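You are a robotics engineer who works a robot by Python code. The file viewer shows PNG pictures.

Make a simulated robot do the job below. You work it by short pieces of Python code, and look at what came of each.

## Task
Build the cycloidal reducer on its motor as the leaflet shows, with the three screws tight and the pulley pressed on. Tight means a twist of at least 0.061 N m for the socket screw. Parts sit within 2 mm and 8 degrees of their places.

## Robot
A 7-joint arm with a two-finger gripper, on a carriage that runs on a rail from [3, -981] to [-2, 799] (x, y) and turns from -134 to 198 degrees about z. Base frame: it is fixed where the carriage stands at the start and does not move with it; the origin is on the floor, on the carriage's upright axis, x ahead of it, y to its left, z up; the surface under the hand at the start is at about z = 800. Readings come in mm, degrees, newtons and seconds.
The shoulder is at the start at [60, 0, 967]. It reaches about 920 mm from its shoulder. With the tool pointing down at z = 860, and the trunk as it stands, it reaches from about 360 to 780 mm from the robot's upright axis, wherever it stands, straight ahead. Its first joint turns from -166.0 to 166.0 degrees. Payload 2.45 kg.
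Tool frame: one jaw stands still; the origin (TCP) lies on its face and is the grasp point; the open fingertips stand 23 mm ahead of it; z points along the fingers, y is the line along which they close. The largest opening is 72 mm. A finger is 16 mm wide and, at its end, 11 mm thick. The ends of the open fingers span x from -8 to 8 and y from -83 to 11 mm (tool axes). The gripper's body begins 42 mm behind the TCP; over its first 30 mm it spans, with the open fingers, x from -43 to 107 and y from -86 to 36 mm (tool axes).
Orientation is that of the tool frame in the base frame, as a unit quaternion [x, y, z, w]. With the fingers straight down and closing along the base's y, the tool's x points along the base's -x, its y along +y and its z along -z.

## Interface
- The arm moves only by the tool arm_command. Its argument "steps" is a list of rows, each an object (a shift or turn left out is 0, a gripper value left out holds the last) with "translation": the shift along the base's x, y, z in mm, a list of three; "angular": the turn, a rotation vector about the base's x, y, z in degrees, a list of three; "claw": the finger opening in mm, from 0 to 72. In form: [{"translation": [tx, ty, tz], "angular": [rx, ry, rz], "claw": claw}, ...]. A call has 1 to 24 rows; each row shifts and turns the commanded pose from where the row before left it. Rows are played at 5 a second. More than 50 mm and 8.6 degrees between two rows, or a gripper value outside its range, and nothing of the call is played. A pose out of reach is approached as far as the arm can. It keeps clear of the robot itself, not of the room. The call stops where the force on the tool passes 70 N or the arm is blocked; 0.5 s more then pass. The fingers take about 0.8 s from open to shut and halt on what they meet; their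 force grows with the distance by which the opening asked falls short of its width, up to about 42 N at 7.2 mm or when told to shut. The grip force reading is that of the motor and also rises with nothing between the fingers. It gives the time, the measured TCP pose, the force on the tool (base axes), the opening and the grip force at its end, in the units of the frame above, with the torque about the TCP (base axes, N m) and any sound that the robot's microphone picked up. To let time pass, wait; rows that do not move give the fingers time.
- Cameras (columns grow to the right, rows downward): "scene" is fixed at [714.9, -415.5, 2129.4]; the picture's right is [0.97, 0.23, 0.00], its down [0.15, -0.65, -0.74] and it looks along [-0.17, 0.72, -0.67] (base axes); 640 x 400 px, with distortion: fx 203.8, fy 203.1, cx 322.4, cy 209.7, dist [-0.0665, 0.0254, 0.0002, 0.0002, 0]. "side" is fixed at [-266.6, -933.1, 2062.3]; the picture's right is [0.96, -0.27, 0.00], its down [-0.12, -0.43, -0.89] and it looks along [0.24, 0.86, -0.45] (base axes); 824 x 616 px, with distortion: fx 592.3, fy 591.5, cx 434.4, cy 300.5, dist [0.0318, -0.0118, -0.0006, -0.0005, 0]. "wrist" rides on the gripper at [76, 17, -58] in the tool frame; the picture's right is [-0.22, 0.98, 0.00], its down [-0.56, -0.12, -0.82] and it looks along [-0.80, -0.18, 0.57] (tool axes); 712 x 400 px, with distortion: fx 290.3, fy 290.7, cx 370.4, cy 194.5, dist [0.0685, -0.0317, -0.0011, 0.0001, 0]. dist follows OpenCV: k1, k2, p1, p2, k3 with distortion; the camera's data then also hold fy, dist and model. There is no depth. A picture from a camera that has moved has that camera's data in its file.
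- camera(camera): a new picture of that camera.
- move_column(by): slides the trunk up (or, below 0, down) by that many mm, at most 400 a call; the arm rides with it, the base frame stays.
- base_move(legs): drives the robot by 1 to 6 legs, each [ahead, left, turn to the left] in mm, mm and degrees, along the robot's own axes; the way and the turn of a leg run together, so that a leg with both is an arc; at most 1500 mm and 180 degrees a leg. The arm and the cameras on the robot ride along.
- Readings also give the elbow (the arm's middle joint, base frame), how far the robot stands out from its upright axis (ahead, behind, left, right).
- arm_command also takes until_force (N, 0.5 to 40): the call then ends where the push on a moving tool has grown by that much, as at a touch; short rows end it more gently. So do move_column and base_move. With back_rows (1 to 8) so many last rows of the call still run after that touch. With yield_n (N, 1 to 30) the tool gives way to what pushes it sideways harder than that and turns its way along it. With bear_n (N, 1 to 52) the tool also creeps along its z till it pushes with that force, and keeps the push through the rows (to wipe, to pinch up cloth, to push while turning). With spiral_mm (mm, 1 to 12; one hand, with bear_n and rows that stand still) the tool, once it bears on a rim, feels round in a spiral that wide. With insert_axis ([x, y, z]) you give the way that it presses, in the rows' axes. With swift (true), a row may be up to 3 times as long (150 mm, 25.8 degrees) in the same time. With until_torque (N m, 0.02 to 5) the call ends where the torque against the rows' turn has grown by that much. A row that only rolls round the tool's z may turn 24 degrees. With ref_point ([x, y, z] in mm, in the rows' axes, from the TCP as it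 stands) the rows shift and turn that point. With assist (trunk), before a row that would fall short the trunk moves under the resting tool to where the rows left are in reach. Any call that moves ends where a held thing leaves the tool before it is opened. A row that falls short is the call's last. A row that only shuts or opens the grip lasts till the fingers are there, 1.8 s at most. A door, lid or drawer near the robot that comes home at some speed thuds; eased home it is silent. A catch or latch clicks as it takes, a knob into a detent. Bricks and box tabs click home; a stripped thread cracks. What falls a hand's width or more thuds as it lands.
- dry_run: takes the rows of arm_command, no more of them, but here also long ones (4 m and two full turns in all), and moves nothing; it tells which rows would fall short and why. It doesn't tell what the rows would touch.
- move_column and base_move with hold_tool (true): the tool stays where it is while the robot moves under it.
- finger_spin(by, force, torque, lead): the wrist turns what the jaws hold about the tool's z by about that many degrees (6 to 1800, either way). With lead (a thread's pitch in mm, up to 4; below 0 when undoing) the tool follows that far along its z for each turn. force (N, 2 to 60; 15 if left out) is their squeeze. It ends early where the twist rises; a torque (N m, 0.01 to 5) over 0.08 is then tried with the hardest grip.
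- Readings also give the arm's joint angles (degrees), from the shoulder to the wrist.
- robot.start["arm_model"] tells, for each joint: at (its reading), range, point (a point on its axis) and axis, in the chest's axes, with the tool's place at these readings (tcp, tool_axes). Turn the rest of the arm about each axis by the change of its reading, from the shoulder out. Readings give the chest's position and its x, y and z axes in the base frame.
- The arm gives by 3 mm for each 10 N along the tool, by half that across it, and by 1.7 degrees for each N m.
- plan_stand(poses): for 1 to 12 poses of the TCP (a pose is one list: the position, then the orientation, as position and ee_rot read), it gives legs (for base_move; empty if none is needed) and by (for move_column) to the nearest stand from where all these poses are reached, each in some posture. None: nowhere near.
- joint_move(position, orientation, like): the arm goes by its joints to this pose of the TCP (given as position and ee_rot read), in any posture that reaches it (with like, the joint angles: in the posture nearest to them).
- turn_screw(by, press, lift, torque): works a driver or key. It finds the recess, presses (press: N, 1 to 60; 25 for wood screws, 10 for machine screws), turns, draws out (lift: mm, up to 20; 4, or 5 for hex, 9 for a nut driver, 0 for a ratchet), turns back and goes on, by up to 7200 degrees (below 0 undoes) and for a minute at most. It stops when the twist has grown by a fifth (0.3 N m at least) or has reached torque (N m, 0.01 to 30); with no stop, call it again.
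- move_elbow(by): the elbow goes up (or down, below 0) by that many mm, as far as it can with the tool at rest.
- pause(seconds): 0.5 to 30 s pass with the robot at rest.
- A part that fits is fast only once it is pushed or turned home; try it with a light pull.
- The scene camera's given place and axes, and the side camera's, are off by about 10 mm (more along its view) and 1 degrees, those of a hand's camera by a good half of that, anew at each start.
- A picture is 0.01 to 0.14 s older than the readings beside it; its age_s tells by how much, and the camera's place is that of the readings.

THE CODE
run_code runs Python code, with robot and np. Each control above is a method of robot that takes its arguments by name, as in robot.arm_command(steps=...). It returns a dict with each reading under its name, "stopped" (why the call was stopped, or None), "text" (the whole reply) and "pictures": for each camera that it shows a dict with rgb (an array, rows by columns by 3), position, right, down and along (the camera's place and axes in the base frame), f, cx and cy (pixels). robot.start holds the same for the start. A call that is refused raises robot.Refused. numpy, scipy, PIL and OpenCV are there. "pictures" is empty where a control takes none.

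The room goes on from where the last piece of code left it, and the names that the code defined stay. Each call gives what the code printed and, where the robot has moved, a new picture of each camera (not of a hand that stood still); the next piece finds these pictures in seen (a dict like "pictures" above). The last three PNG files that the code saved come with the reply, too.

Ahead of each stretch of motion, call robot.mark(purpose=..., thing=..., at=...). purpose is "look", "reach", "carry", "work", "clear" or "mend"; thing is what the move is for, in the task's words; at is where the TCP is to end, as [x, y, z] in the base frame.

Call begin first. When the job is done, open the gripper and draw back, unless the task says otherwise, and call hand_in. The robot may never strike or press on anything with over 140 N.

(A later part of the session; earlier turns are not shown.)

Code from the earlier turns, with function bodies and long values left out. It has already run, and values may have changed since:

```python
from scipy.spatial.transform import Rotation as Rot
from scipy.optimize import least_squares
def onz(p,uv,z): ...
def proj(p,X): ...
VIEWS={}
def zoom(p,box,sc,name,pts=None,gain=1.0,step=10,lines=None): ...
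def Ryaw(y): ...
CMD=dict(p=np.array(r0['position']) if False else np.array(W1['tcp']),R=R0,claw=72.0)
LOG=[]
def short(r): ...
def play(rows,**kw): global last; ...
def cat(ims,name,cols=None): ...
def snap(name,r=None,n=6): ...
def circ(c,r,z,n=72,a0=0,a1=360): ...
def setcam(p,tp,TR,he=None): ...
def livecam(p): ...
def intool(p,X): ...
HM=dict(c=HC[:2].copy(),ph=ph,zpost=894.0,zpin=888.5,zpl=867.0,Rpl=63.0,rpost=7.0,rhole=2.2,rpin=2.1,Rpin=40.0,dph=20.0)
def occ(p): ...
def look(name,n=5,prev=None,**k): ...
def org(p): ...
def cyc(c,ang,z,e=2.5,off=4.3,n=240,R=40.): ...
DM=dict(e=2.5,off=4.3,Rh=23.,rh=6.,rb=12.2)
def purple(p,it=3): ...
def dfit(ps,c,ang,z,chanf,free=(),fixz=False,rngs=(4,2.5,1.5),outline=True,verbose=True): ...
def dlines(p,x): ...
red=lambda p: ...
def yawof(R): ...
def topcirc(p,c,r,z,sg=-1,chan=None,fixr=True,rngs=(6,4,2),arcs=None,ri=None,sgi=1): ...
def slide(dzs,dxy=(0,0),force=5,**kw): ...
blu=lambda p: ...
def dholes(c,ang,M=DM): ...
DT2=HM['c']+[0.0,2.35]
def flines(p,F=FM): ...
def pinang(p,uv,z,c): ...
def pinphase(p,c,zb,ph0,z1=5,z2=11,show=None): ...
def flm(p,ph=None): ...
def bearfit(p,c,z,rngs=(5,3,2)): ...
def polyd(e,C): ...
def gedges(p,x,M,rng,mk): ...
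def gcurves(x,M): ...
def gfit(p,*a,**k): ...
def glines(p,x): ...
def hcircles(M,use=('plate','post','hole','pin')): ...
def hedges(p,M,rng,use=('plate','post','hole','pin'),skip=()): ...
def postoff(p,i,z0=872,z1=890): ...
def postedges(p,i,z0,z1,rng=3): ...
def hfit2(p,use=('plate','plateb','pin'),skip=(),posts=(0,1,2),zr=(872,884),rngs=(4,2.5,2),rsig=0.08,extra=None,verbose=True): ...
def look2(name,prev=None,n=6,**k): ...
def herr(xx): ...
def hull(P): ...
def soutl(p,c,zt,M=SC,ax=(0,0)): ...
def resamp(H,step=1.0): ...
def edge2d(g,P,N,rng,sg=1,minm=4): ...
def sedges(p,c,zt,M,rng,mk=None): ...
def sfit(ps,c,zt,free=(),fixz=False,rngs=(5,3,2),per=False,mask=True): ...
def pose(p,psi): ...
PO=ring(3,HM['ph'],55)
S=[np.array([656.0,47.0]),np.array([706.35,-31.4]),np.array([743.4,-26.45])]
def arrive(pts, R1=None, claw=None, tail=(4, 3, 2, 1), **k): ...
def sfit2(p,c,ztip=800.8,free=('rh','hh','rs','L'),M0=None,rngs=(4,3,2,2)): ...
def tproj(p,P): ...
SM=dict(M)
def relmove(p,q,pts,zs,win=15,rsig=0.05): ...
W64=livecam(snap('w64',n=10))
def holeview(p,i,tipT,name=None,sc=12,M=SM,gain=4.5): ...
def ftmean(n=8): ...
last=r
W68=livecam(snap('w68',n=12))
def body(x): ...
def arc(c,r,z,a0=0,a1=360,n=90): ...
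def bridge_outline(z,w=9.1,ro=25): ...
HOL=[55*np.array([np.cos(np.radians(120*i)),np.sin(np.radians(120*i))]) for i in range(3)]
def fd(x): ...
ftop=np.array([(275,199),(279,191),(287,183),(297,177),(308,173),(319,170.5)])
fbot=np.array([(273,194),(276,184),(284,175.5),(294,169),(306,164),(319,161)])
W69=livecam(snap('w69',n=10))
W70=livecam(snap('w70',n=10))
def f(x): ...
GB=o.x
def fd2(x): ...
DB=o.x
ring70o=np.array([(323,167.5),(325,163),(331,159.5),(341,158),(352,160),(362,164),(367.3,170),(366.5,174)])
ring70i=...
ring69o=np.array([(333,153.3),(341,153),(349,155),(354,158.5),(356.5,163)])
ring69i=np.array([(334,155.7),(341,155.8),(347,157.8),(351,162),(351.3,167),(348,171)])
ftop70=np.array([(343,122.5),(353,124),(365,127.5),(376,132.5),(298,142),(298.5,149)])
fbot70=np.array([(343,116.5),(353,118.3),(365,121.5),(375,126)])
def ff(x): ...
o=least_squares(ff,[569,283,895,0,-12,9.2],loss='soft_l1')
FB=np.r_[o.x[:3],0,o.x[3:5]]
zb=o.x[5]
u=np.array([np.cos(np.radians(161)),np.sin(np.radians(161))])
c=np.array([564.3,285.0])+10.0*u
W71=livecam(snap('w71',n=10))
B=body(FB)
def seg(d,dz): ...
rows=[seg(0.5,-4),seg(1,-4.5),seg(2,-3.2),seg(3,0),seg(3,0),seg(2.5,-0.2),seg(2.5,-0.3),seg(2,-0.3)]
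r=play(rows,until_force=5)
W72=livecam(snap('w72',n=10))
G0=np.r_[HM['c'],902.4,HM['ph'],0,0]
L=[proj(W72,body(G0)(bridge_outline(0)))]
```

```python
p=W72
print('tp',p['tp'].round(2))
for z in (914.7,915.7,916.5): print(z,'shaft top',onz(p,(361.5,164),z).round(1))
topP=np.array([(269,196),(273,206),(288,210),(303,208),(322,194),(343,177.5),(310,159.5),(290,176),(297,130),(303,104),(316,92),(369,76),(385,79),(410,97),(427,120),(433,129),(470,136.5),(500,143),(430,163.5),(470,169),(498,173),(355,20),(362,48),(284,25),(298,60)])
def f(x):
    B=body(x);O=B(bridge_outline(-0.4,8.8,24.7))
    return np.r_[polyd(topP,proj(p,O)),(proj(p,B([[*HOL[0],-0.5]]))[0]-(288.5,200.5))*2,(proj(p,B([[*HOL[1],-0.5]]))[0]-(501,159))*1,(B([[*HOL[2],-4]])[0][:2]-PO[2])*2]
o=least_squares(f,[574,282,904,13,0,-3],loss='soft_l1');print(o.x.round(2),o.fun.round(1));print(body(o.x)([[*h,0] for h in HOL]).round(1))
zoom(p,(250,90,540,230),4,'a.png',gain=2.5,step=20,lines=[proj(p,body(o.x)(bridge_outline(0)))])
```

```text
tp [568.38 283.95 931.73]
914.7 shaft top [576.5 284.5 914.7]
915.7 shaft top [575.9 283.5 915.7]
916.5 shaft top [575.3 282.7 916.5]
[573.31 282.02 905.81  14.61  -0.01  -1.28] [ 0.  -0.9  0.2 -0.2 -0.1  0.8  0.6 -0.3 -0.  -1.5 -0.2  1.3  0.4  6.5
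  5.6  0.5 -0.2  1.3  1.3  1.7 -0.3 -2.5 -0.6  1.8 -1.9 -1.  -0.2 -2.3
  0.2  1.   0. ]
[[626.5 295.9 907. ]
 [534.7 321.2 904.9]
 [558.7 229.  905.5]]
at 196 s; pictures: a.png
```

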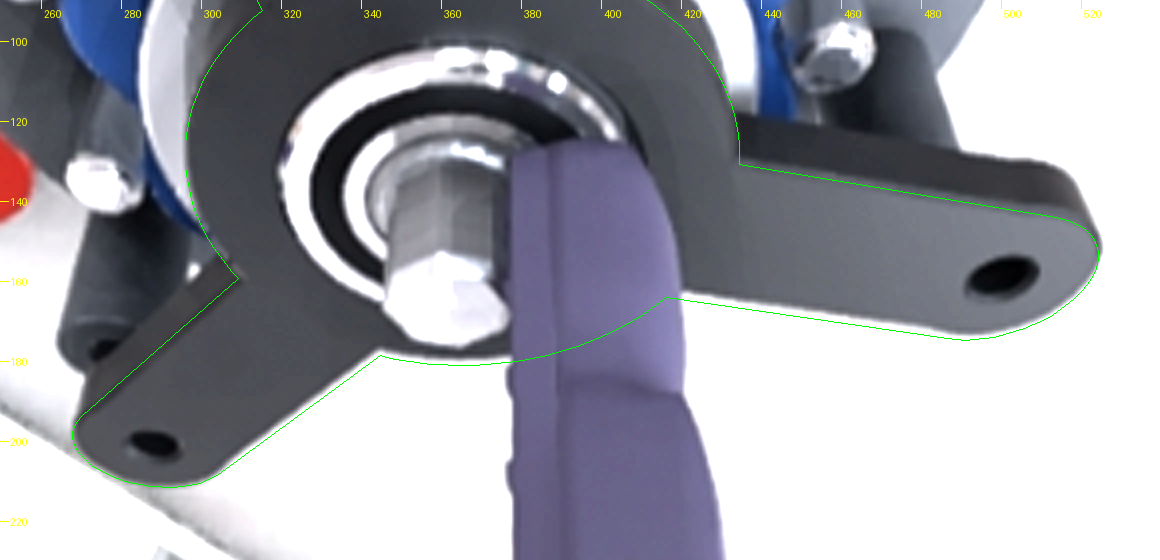

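```python
rows=[seg(1.2,-0.2),seg(1.1,-0.3),seg(1.0,-0.3)]
r=play(rows,until_force=5);print(short(r))
if not r['stopped']: CMD['p']=CMD['p']+np.sum([q['translation'] for q in rows],0)
else: CMD['p']=np.array(r['position'])
W73=livecam(snap('w73',n=10));setcam(W73,CMD['p']+[-2,1,-0.3],CMD['R'])
hfit2(W73,rngs=(5,3,2),rsig=0.15,posts=(0,1))
L=[proj(W73,body(G0)(bridge_outline(0)))]
zoom(W73,(180,0,540,240),3.0,'a.png',gain=2.2,step=20,lines=L)
print(W73['tp'].round(2),r['text'])
```

```text
t196.9 pos [571.7, 283.4, 930.7] F [-0.7, 0.4, 0.3] T [0.01, -0.01, 0.0] w 69.9 gf 0.1 stop None
dev [-1.95  1.17  0.64  0.18  0.33 -0.23] sd [0.16 0.18 0.11] plate:49/0.23 pin3:12/0.57 pin4:14/0.50 posts [-0.02 -0.33 -0.51]
[571.62 282.97 931.84] time: 196.9
position: [571.7, 283.4, 930.7]
ee_rot: [-0.579, 0.815, 0.001, -0.004]
contact_force: [-0.7, 0.4, 0.3]
torque: [0.01, -0.01, 0.0]
width: 69.9
gripper_force: 0.1
joint angles: [-36.0, 37.7, -20.4, 89.4, -2.9, 65.6, -77.7]
elbow: [290.1, 219.9, 1262.5]
joints allow a turn about the tool's z of: [340.0, -130.0]
trunk travel left (down, up): [-450.0, 140.0]
robot x, y, heading: [2.0, 70.3, -0.2]
stands out: [655.0, 228.0, 943.0, 1257.0]
chest position: [-0.4, 65.5, 966.0]
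chest axes: [[1.0, 0.0006, 0.0], [-0.0006, 1.0, 0.0], [0.0, 0.0, 1.0]]
at 197 s; pictures: scene, wrist, side, a.png
```

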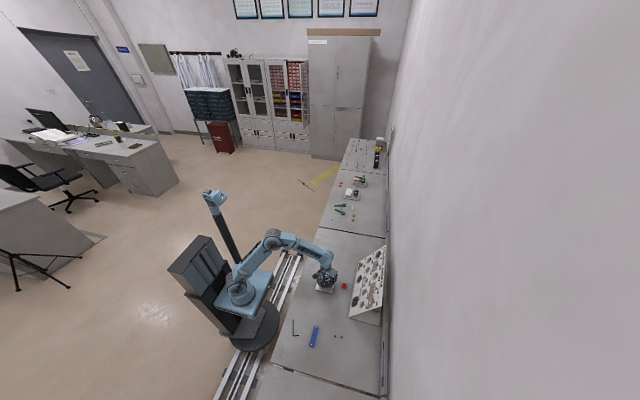

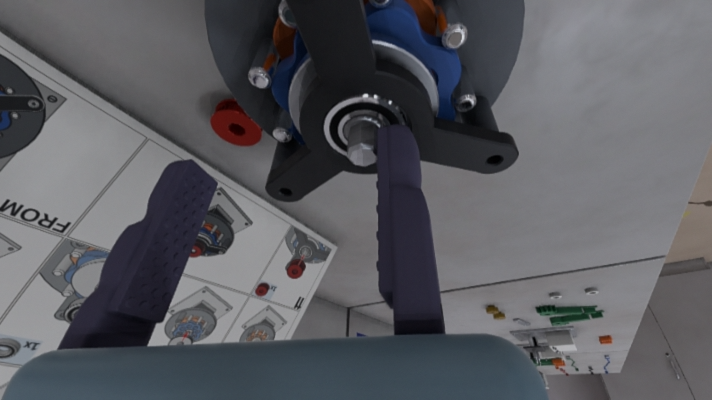

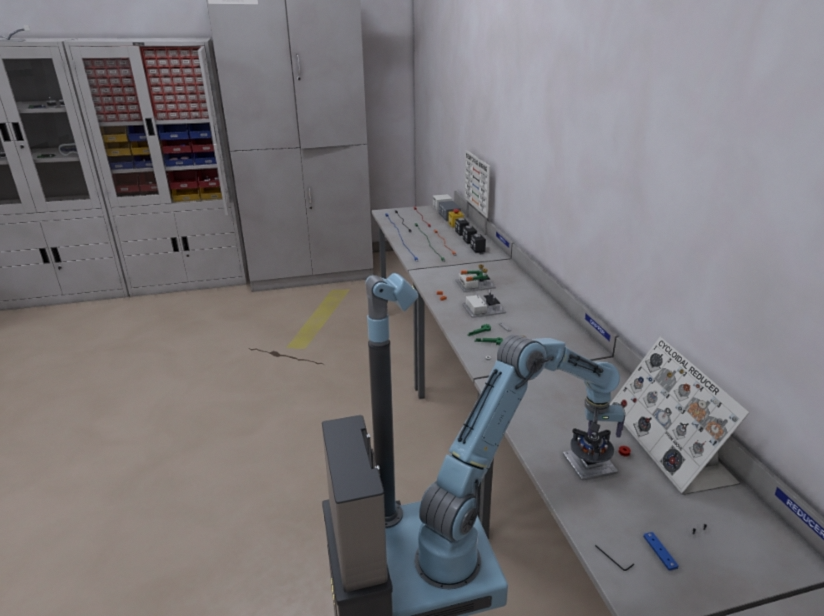

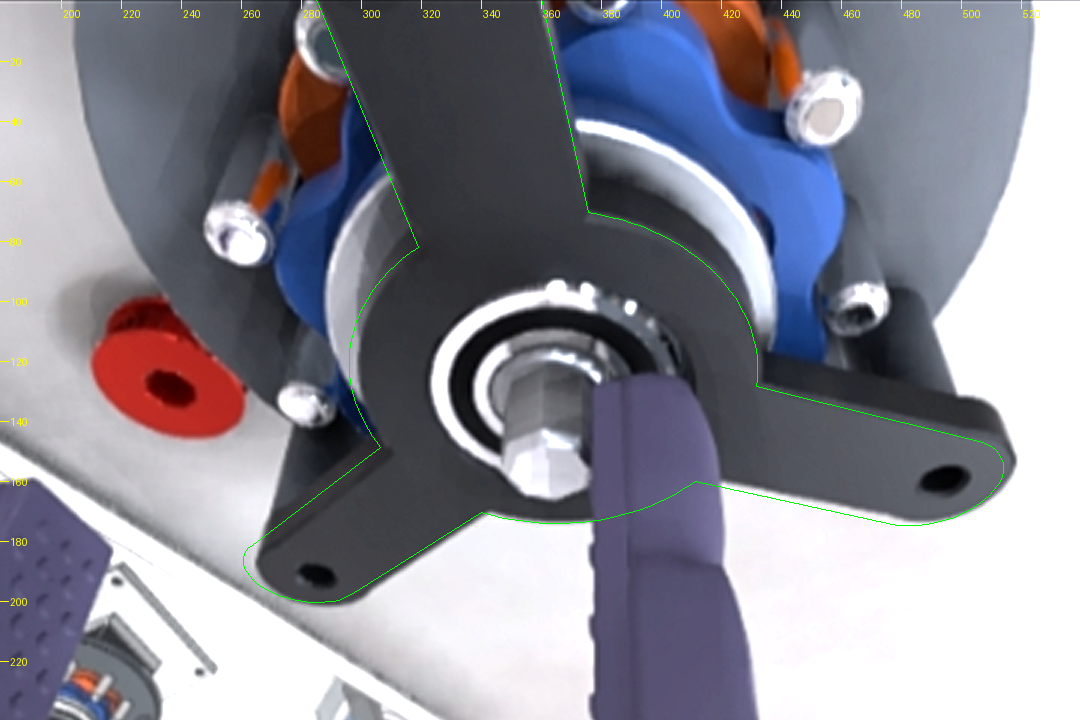

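```python
p=W73
xx=gfit(p,[575.8,281.1,11.5,902.4],free=(),only='abhr');print(herr(xx))
print('holes by eye',onz(p,(285,191),901.9).round(1)-np.r_[PO[0],901.9].round(1),onz(p,(494,159),901.9).round(1)-np.r_[PO[1],901.9].round(1))
C=cyc(DT2,22.1,882.3,DM['e'],DM['off'],360)
L=[proj(p,C),proj(p,circ(HM['c'],29,891.9,90)),proj(p,circ(HM['c'],13.27,901.4,90)),proj(p,circ(HM['c'],10.24,901.4,90)),proj(p,circ(HM['c'],5.75,914.7,90))]
zoom(p,(260,0,480,190),5,'a.png',gain=2.2,step=20,lines=L)
q=VIEWS['w58']
L=[proj(q,C),proj(q,circ(HM['c'],29,891.9,90)),proj(q,circ(HM['c'],13.27,901.4,90)),proj(q,circ(HM['c'],10.24,901.4,90)),proj(q,circ(HM['c'],5.75,914.7,90))]
zoom(q,(290,50,480,210),5,'b.png',gain=2.2,step=20,lines=L)
```

```text
bridge [576.26 281.32  11.46 902.8 ] res 0.25 {'b': 25, 'h0': 24, 'r0': 8, 'a0': 31, 'h1': 21, 'r1': 11, 'a1': 43, 'r2': 9, 'a2': 9}
[array([-0.8 ,  1.64]), array([-1.43, -0.18]), array([0.46, 0.18])]
holes by eye [-0.5  2.1  0. ] [-1.6  0.   0. ]
at 197 s; pictures: a.png, b.png
```

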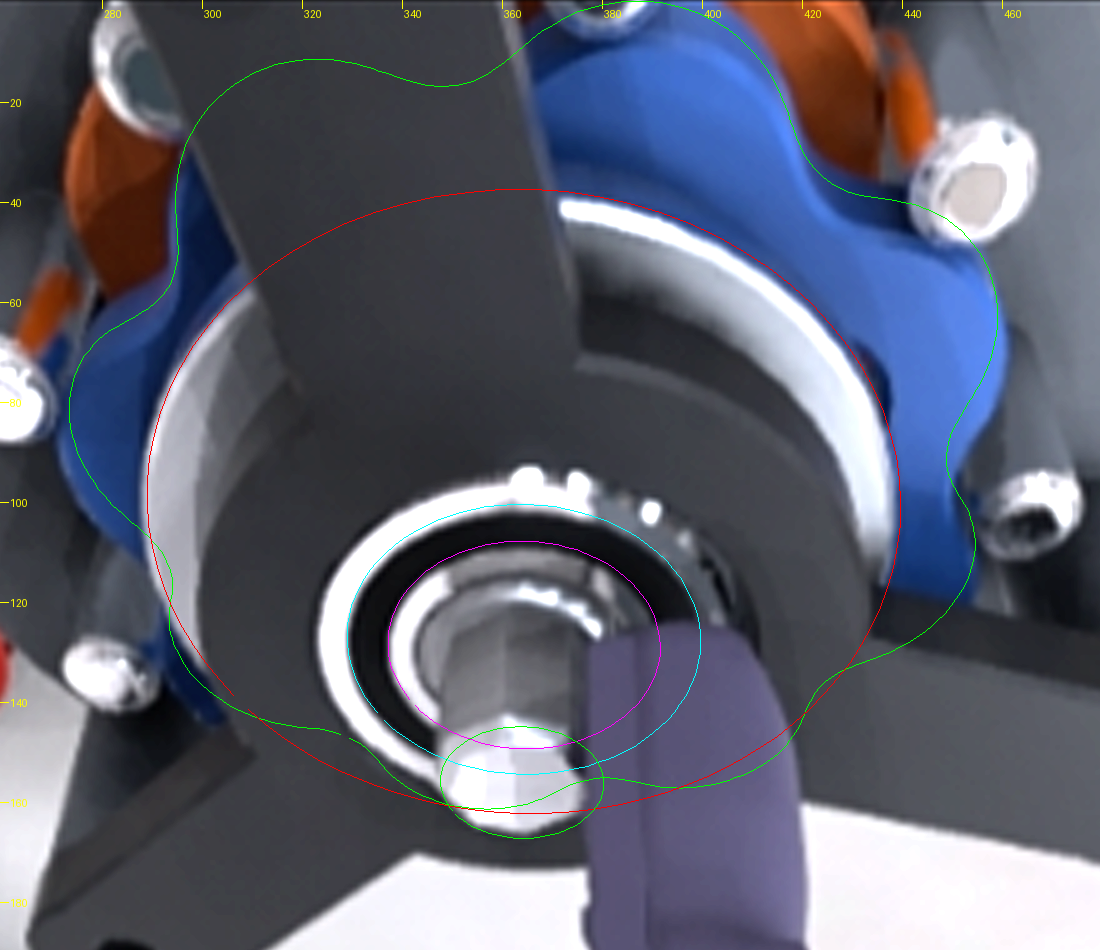

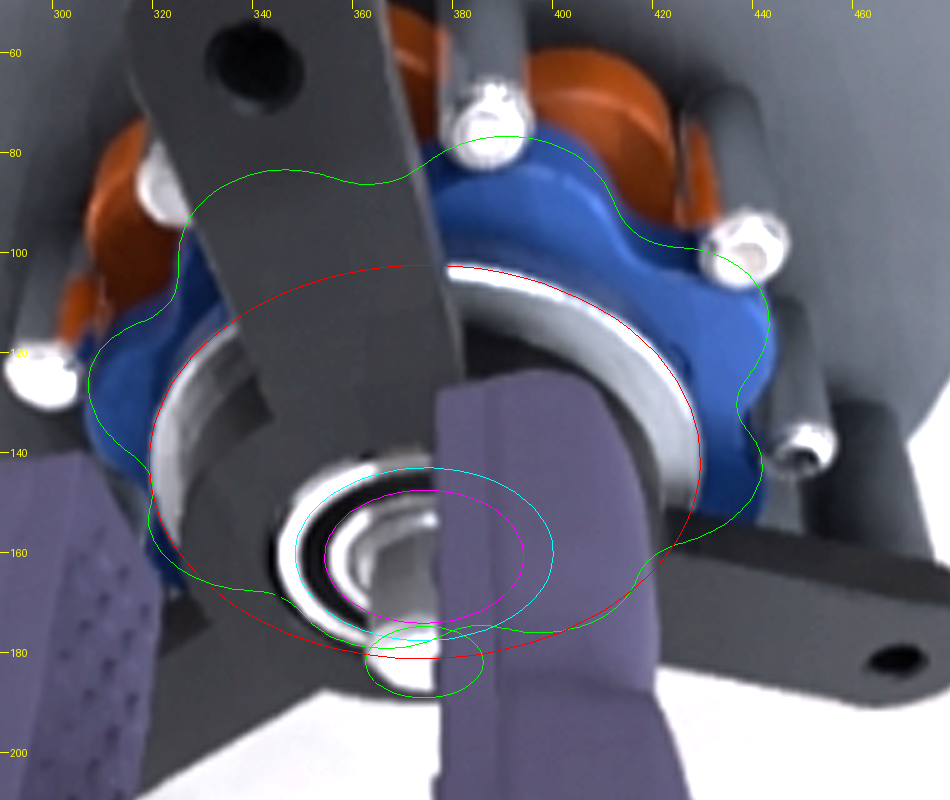

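```python
for r_ in LOG[-45:]:
    if 'ee_rot' in r_:
        R_=Rot.from_quat(r_['ee_rot']);print(r_['time'],r_['position'],'yaw %.1f'%yawof(R_),'tilt',np.degrees(R_.apply([0,0,1])[:2]).round(2),'j7',r_['joint angles'][6],'elb',r_['elbow'][2])
```

```text
84.6 [583.6, 321.3, 931.5] yaw -44.6 tilt [0. 0.] j7 17.5 elb 1282.0
87.4 [690.5, 572.6, 878.2] yaw -21.9 tilt [ 0.11 -0.02] j7 14.7 elb 1128.5
88.1 [689.4, 570.6, 860.6] yaw -21.9 tilt [ 0.11 -0.02] j7 15.4 elb 1121.8
89.1 [689.7, 570.1, 850.5] yaw -22.1 tilt [ 0.23 -0.04] j7 15.9 elb 1117.0
89.7 [690.0, 568.7, 848.7] yaw -22.1 tilt [ 0.23 -0.04] j7 15.8 elb 1119.1
90.7 [690.0, 568.6, 848.8] yaw -22.1 tilt [ 0.2  -0.16] j7 15.8 elb 1116.5
94.2 [582.0, 285.0, 939.6] yaw -41.7 tilt [0.25 0.03] j7 10.5 elb 1287.8
97.6 [582.3, 285.6, 918.0] yaw -41.7 tilt [ 0.21 -0.08] j7 10.9 elb 1278.3
98.6 [581.4, 288.1, 916.2] yaw -42.1 tilt [ 0.07 -0.15] j7 11.5 elb 1277.9
99.5 [581.5, 287.3, 946.9] yaw -42.1 tilt [ 0.07 -0.15] j7 11.1 elb 1289.5
104.6 [531.1, 164.9, 856.7] yaw 76.9 tilt [-0.16  0.02] j7 -97.7 elb 1276.1
105.4 [531.2, 163.4, 852.4] yaw 76.9 tilt [-0.16  0.02] j7 -97.4 elb 1273.9
106.2 [531.4, 163.9, 832.3] yaw 76.9 tilt [-0.16  0.02] j7 -97.2 elb 1266.3
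107.1 [532.7, 165.0, 824.7] yaw 76.9 tilt [-0.16  0.02] j7 -96.7 elb 1257.1
107.9 [532.8, 164.7, 824.8] yaw 77.1 tilt [ 0.16 -0.02] j7 -96.7 elb 1259.2
108.9 [532.9, 164.7, 824.9] yaw 77.1 tilt [ 0.16 -0.02] j7 -96.7 elb 1259.2
111.7 [563.0, 278.8, 940.9] yaw 95.1 tilt [0. 0.] j7 -105.2 elb 1299.0
114.9 [561.3, 279.0, 916.3] yaw 95.1 tilt [0.08 0.08] j7 -103.2 elb 1292.9
116.0 [560.9, 278.7, 916.9] yaw 95.1 tilt [0.08 0.08] j7 -103.1 elb 1291.5
118.9 [600.0, 131.5, 850.5] yaw 56.6 tilt [0.15 0.21] j7 -85.9 elb 1236.2
119.7 [600.0, 131.7, 834.9] yaw 56.7 tilt [0.05 0.16] j7 -85.2 elb 1224.9
120.6 [600.3, 131.0, 825.2] yaw 56.5 tilt [0.04 0.41] j7 -84.8 elb 1223.7
121.2 [600.3, 131.1, 825.3] yaw 56.5 tilt [0.04 0.41] j7 -84.8 elb 1223.7
122.2 [600.3, 131.1, 825.2] yaw 56.5 tilt [0.04 0.41] j7 -84.8 elb 1223.7
124.7 [557.8, 250.9, 942.8] yaw 71.0 tilt [-0.12 -0.23] j7 -87.2 elb 1304.2
126.4 [557.0, 249.4, 927.5] yaw 71.0 tilt [ 0.04 -0.25] j7 -87.3 elb 1299.6
128.7 [556.3, 249.5, 919.9] yaw 71.0 tilt [0. 0.] j7 -86.7 elb 1297.3
129.4 [555.7, 248.8, 919.9] yaw 70.5 tilt [0.25 0.04] j7 -86.4 elb 1297.3
131.5 [556.0, 248.8, 948.0] yaw 70.5 tilt [0.25 0.04] j7 -88.2 elb 1306.4
133.0 [556.1, 23.6, 948.8] yaw 70.4 tilt [0.28 0.2 ] j7 -88.2 elb 1304.4
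135.0 [652.4, 49.6, 843.5] yaw 70.5 tilt [0.19 0.13] j7 -83.5 elb 1212.2
136.0 [652.6, 48.3, 837.0] yaw 70.4 tilt [0.28 0.2 ] j7 -83.4 elb 1207.4
137.0 [650.7, 47.1, 838.2] yaw 70.4 tilt [0.25 0.04] j7 -83.4 elb 1210.5
137.8 [651.5, 49.5, 836.0] yaw 70.4 tilt [0.25 0.04] j7 -83.1 elb 1207.7
138.9 [653.1, 48.0, 833.7] yaw 70.5 tilt [0.19 0.13] j7 -83.3 elb 1208.8
141.6 [555.1, 231.4, 939.2] yaw 70.5 tilt [0.19 0.13] j7 -64.3 elb 1290.1
142.7 [556.1, 229.8, 935.0] yaw 70.5 tilt [0.19 0.13] j7 -64.1 elb 1291.0
144.3 [554.3, 230.0, 929.8] yaw 70.4 tilt [ 0.16 -0.03] j7 -63.6 elb 1289.6
182.4 [557.7, 224.1, 933.2] yaw 115.1 tilt [ 0.21 -0.95] j7 165.3 elb 1060.1
184.1 [554.7, 223.8, 967.0] yaw 115.0 tilt [ 0.21 -0.95] j7 161.0 elb 1069.6
187.0 [623.9, 272.0, 961.7] yaw -160.2 tilt [ 0.02 -0.11] j7 106.3 elb 1130.6
192.2 [561.4, 288.1, 959.5] yaw 35.0 tilt [-0.18  0.18] j7 -47.4 elb 1272.6
194.0 [553.4, 289.4, 943.0] yaw 70.8 tilt [-0.44 -0.17] j7 -75.5 elb 1282.3
195.9 [569.2, 281.9, 931.6] yaw 70.8 tilt [-0.35 -0.11] j7 -77.4 elb 1264.8
196.9 [571.7, 283.4, 930.7] yaw 70.8 tilt [-0.44 -0.17] j7 -77.7 elb 1262.5
at 197 s; pictures: none, as the robot has not moved
```

```python
CMD['p']=CMD['p']+[-1.6,0.9,-1.2]
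CMD['R']=Rot.from_rotvec([0.03,0.22,-0.15],degrees=True)*CMD['R']
R1=Ryaw(75);ty=R1.apply([0,1,0])[:2]
c=S[1]+[0,-0.8]+ty*5.9
robot.mark(purpose='reach',thing='socket screw',at=[float(c[0]),float(c[1]),835.0])
p0=CMD['p'].copy()
r=play([dict(translation=[float(u[0]*2),float(u[1]*2),3.0])]);CMD['p']=p0+[u[0]*2,u[1]*2,3]
arrive([CMD['p']+[0,0,22],[600,200,953],np.r_[c+[-5,15],875],np.r_[c,842.5]],R1,claw=16,smooth=22,clawfrac=(0.15,1))
print(last['ee_rot'],last['joint angles'])
W74=livecam(snap('w74',n=10));setcam(W74,CMD['p']+[-0.3,0,1.5],CMD['R'])
def sview(p,c,rngs=(9,5,3,2),name='a.png'):
    x,M=sfit2(p,c,free=(),M0=SM,rngs=rngs);H,Sh=soutl(p,x,x[2],M)
    cat([zoom(p,(335,90,395,175),8,None,gain=3),zoom(p,(335,90,395,175),8,None,gain=3,lines=[np.r_[H,H[:1]],np.r_[Sh,Sh[:1]]])],name);return x
x=sview(W74,S[1])
```

```text
14 rows t200.4 pos [702.2, -30.5, 845.2] F [-0.4, 0.3, -0.1] T [0.0, -0.01, 0.02] w 15.6 gf 0.1 stop None
[-0.61, 0.792, 0.001, 0.0] [0.9, 56.1, -15.8, 67.0, -3.6, 69.2, -112.2]
screw [704.9  -32.28] top 817.43 res 0.08 n 84 in tool [ 0.38 -4.81 26.57]
at 200 s; pictures: scene, wrist, side, a.png
```

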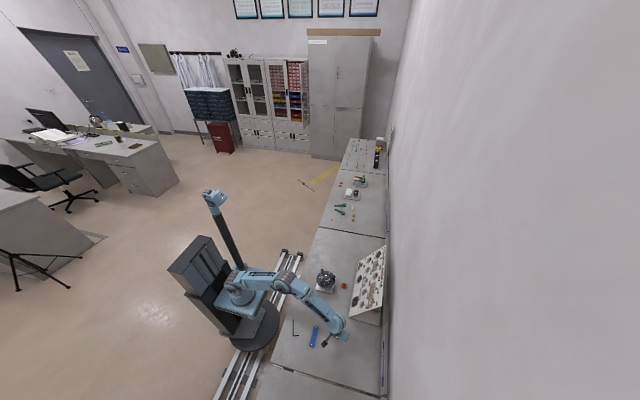

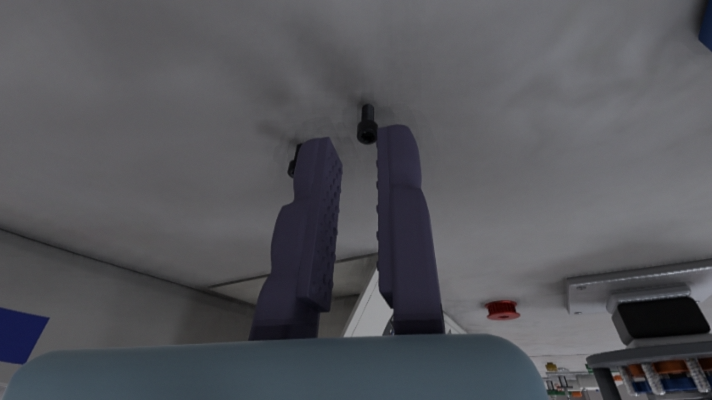

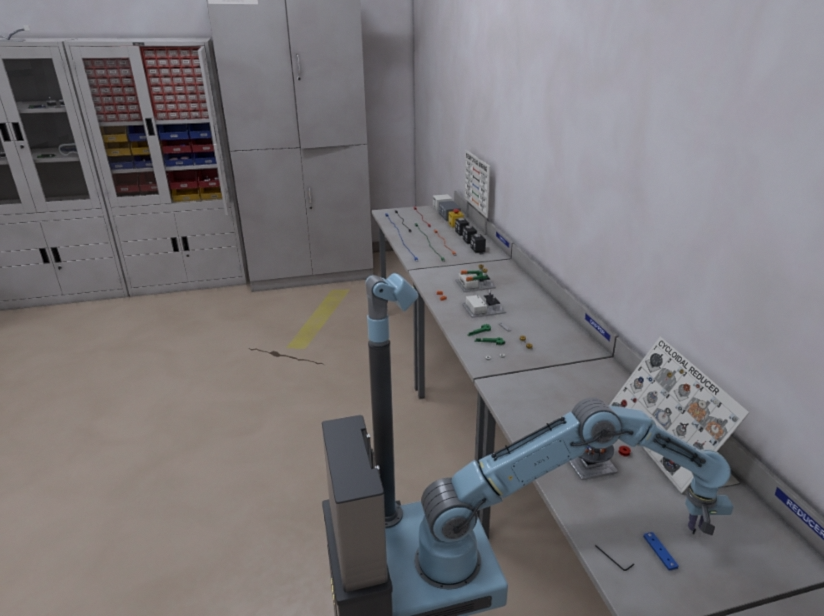

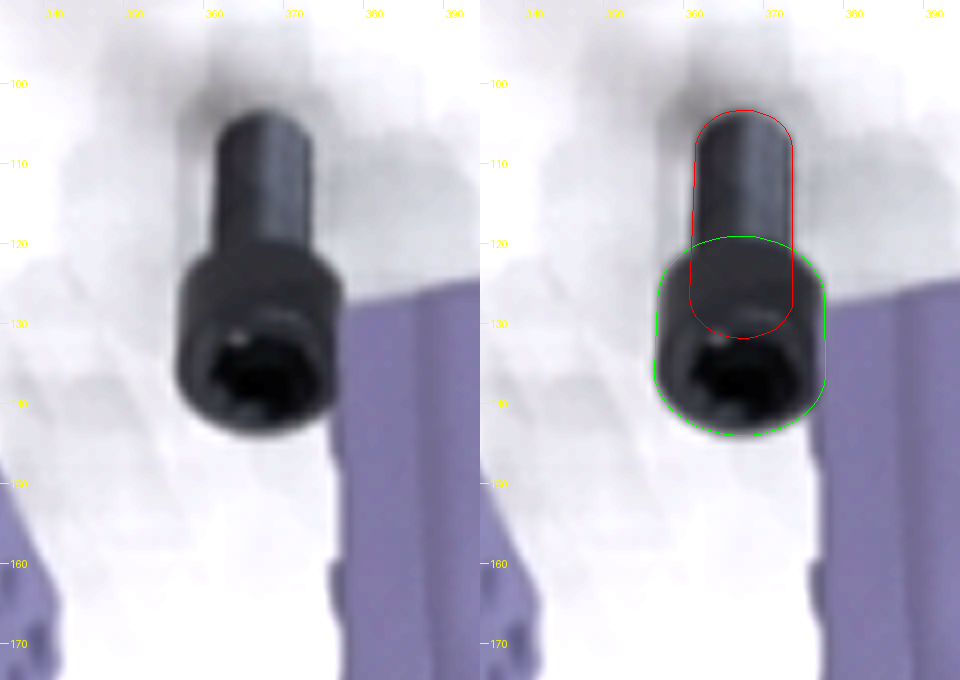

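```python
d=CMD['R'].apply([0.0,1.0,0])[:2]
r=slide([2.5,3,2.2,1.2],dxy=d,force=3)
W75=livecam(snap('w75',n=10));setcam(W75,CMD['p']+[-0.3,0,1.5],CMD['R'])
pts=[(565,281),(583,289),(574,313),(612,293),(502,308),(209,287),(48,318),(700,32),(690,287)];zs=[805,805,805,815,810,801,830,806,815]
W75.update(relmove(W74,W75,pts,zs));print('move in tool',W74['TR'].inv().apply(W75['tp']-W74['tp']))
x=sview(W75,x[:2],rngs=(6,4,3,2))
```

```text
t201.6 pos [700.5, -31.5, 835.0] F [0.7, 0.8, -0.6] T [0.0, 0.02, 0.0] w 15.6 gf 0.1 stop None
corr [-0.89  0.98  0.61 -0.3   0.21 -0.01] sd [0.28 0.24 0.27 0.05 0.05 0.04]
[[-0.23, -0.07], [1.16, -1.07], [-0.1, 0.07], [0.18, -0.06], [-0.49, 0.4], [-1.75, 0.1], [0.02, -4.03], [0.01, 0.13], [0.26, -0.25]]
move in tool [-0.71186538  2.1129369   8.29241704]
screw [705.41 -29.93] top 817.43 res 0.14 n 106 in tool [-1.43 -6.85 18.25]
at 202 s; pictures: scene, wrist, side, a.png
```

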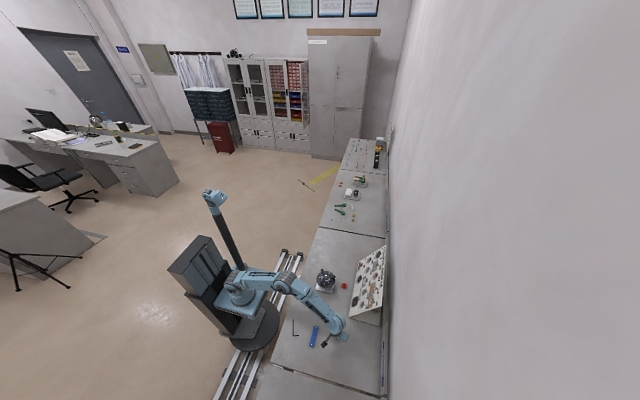

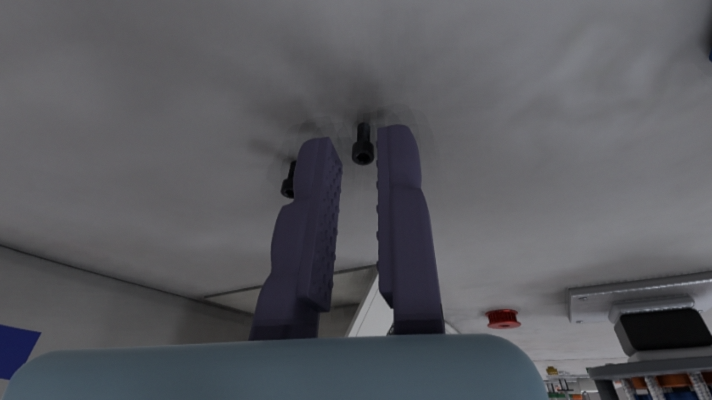

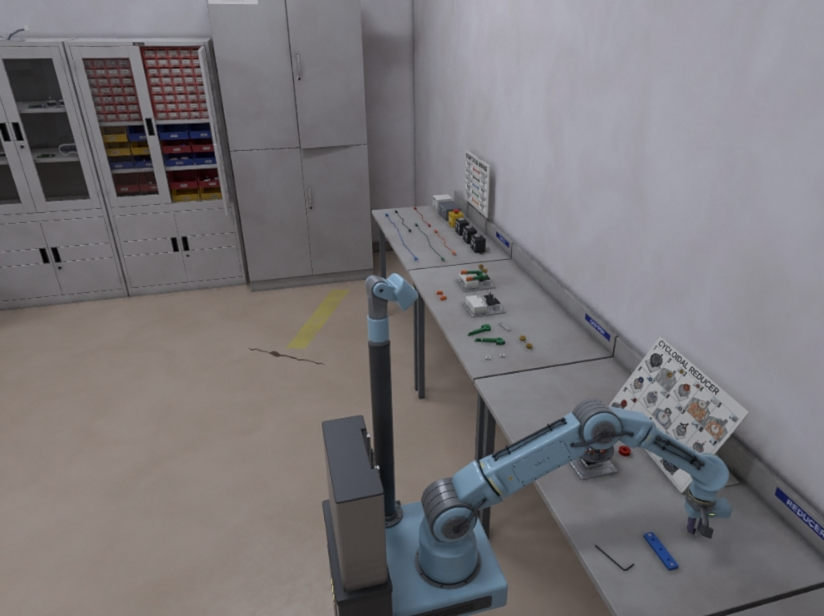

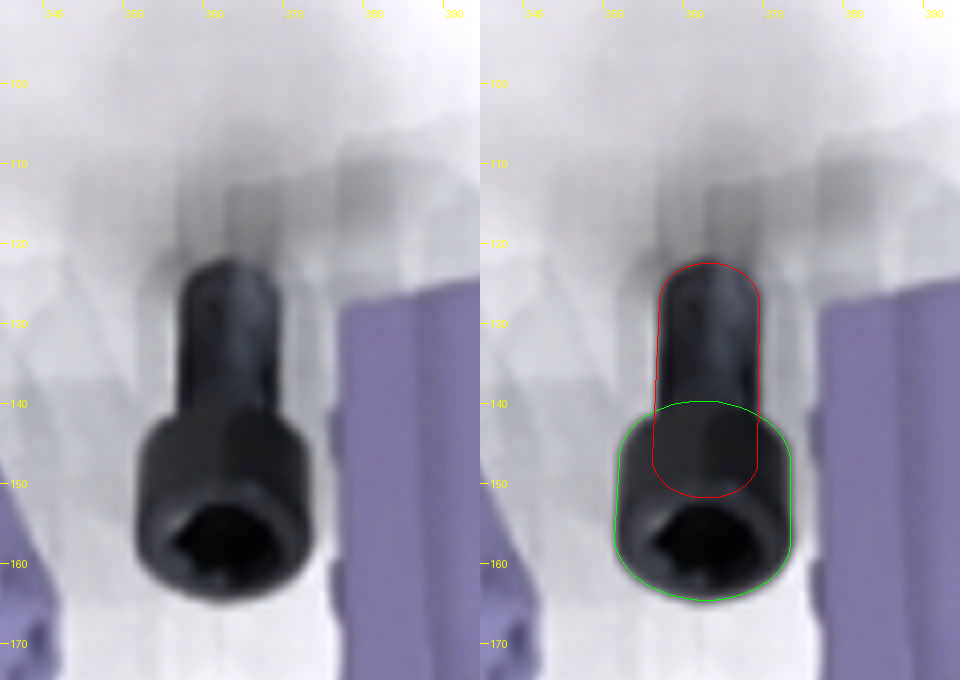

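```python
d=CMD['R'].apply([-0.3,-1.8,-0.2])
r=play([dict(translation=[float(v) for v in d]),dict(translation=[0,0,0]),dict(claw=3.0)]);CMD['p']=CMD['p']+d;CMD['claw']=3.0;print(short(r))
W76=livecam(snap('w76',n=10));setcam(W76,CMD['p']+[-0.3,0,1.2],CMD['R'])
x=sview(W76,x[:2],rngs=(6,4,3,2))
cat([zoom(W64,(345,110,395,175),10,None,gain=3),zoom(W76,(345,110,395,175),10,None,gain=3)],'b.png')
```

```text
t202.9 pos [702.4, -30.3, 836.5] F [-0.3, 0.4, 0.4] T [0.02, -0.02, 0.02] w 8.0 gf 34.2 stop None
screw [704.72 -32.45] top 817.43 res 0.09 n 54 in tool [ 0.89 -3.88 17.57]
at 203 s; pictures: scene, wrist, side, a.png, b.png
```

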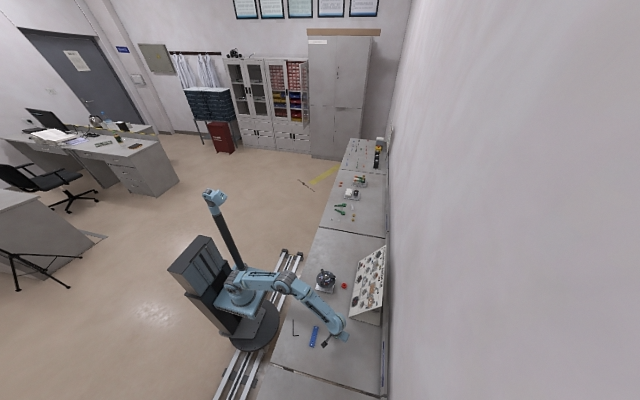

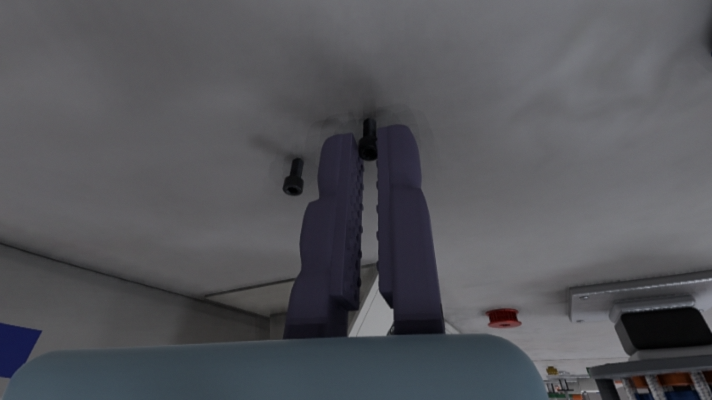

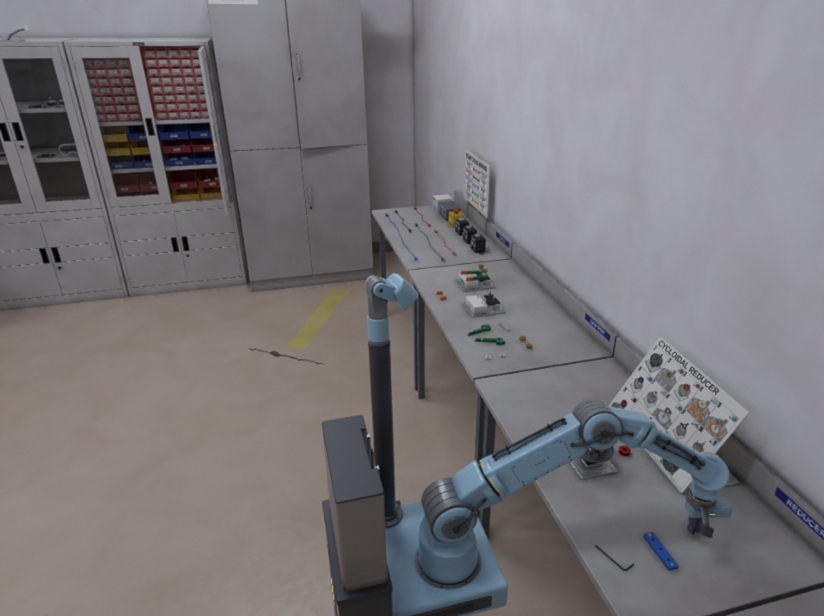

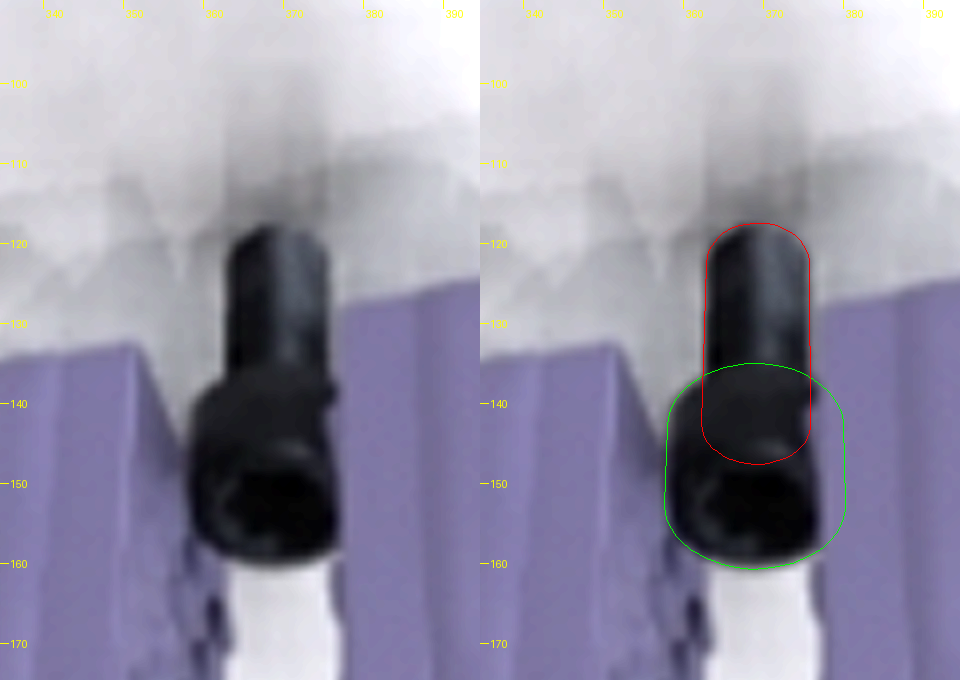

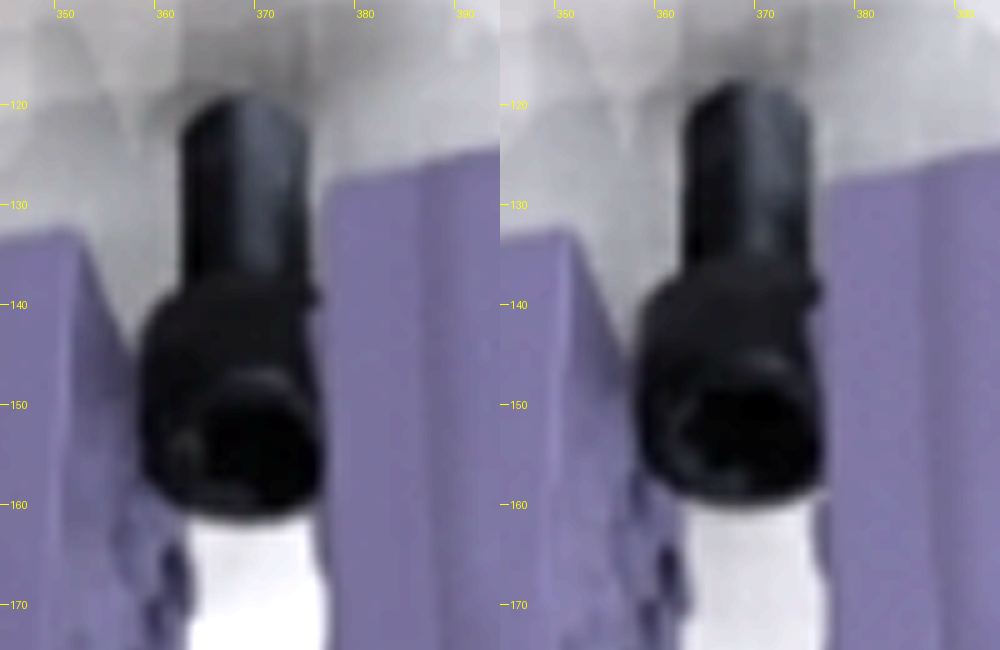

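```python
tipT=np.array([0.5,-4.0,34.6])
R1=Ryaw(125)
tgt=np.r_[PO[0]+[-0.6,1.5],906.2]-R1.apply(tipT)-[-0.5,0.8,0.8]
robot.mark(purpose='carry',thing='socket screw',at=[float(tgt[0]),float(tgt[1]),929.0])
p0=CMD['p'].copy()
arrive([p0+[0,0,30],[655,190,950],np.r_[tgt[:2]+[1,-5],958],tgt],R1,smooth=35,rotfrac=(0.1,0.9))
print(last['joint angles'],last['elbow'])
W77=livecam(snap('w77',n=10));hfit2(W77,rngs=(6,4,2.5,2),rsig=0.12)
print(np.round(W77['tp']+W77['TR'].apply(tipT),2),'post',PO[0].round(2))
xx=gfit(W77,[576.2,281.3,11.4,902.4],free=(),only='ahr');print(herr(xx))
holeview(W77,0,tipT)
zoom(W77,(260,20,580,240),3.2,'b.png',gain=2.2,step=20,lines=[proj(W77,body(G0)(bridge_outline(0)))])
```

```text
14 rows t206.2 pos [629.4, 288.6, 941.0] F [0.2, 0.2, 0.2] T [0.0, 0.0, 0.0] w 8.0 gf 34.2 stop None
[-24.9, 43.2, -6.3, 74.2, -15.6, 74.0, -127.7] [339.7, 191.3, 1237.6]
dev [-1.36  2.04 -0.64  0.09  0.07  0.33] sd [0.16 0.27 0.24] plate:41/0.26 pin2:8/0.77 pin3:6/0.92 pin4:14/0.49 pin6:9/0.86 pin7:7/1.11 pin8:12/1.26 posts [ 0.65  0.58 -0.79 -0.7 ]
[629.44 293.42 904.76] post [630.96 290.61]
bridge [574.58 282.86  12.06 900.95] res 0.27 {'h0': 13, 'r0': 16, 'a0': 22, 'h1': 24, 'r1': 18, 'a1': 31, 'h2': 17, 'r2': 4, 'a2': 24}
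[array([-2.59,  3.74]), array([-3.53,  0.98]), array([-0.67,  1.54])]
at 206 s; pictures: scene, wrist, side, a.png, b.png
```

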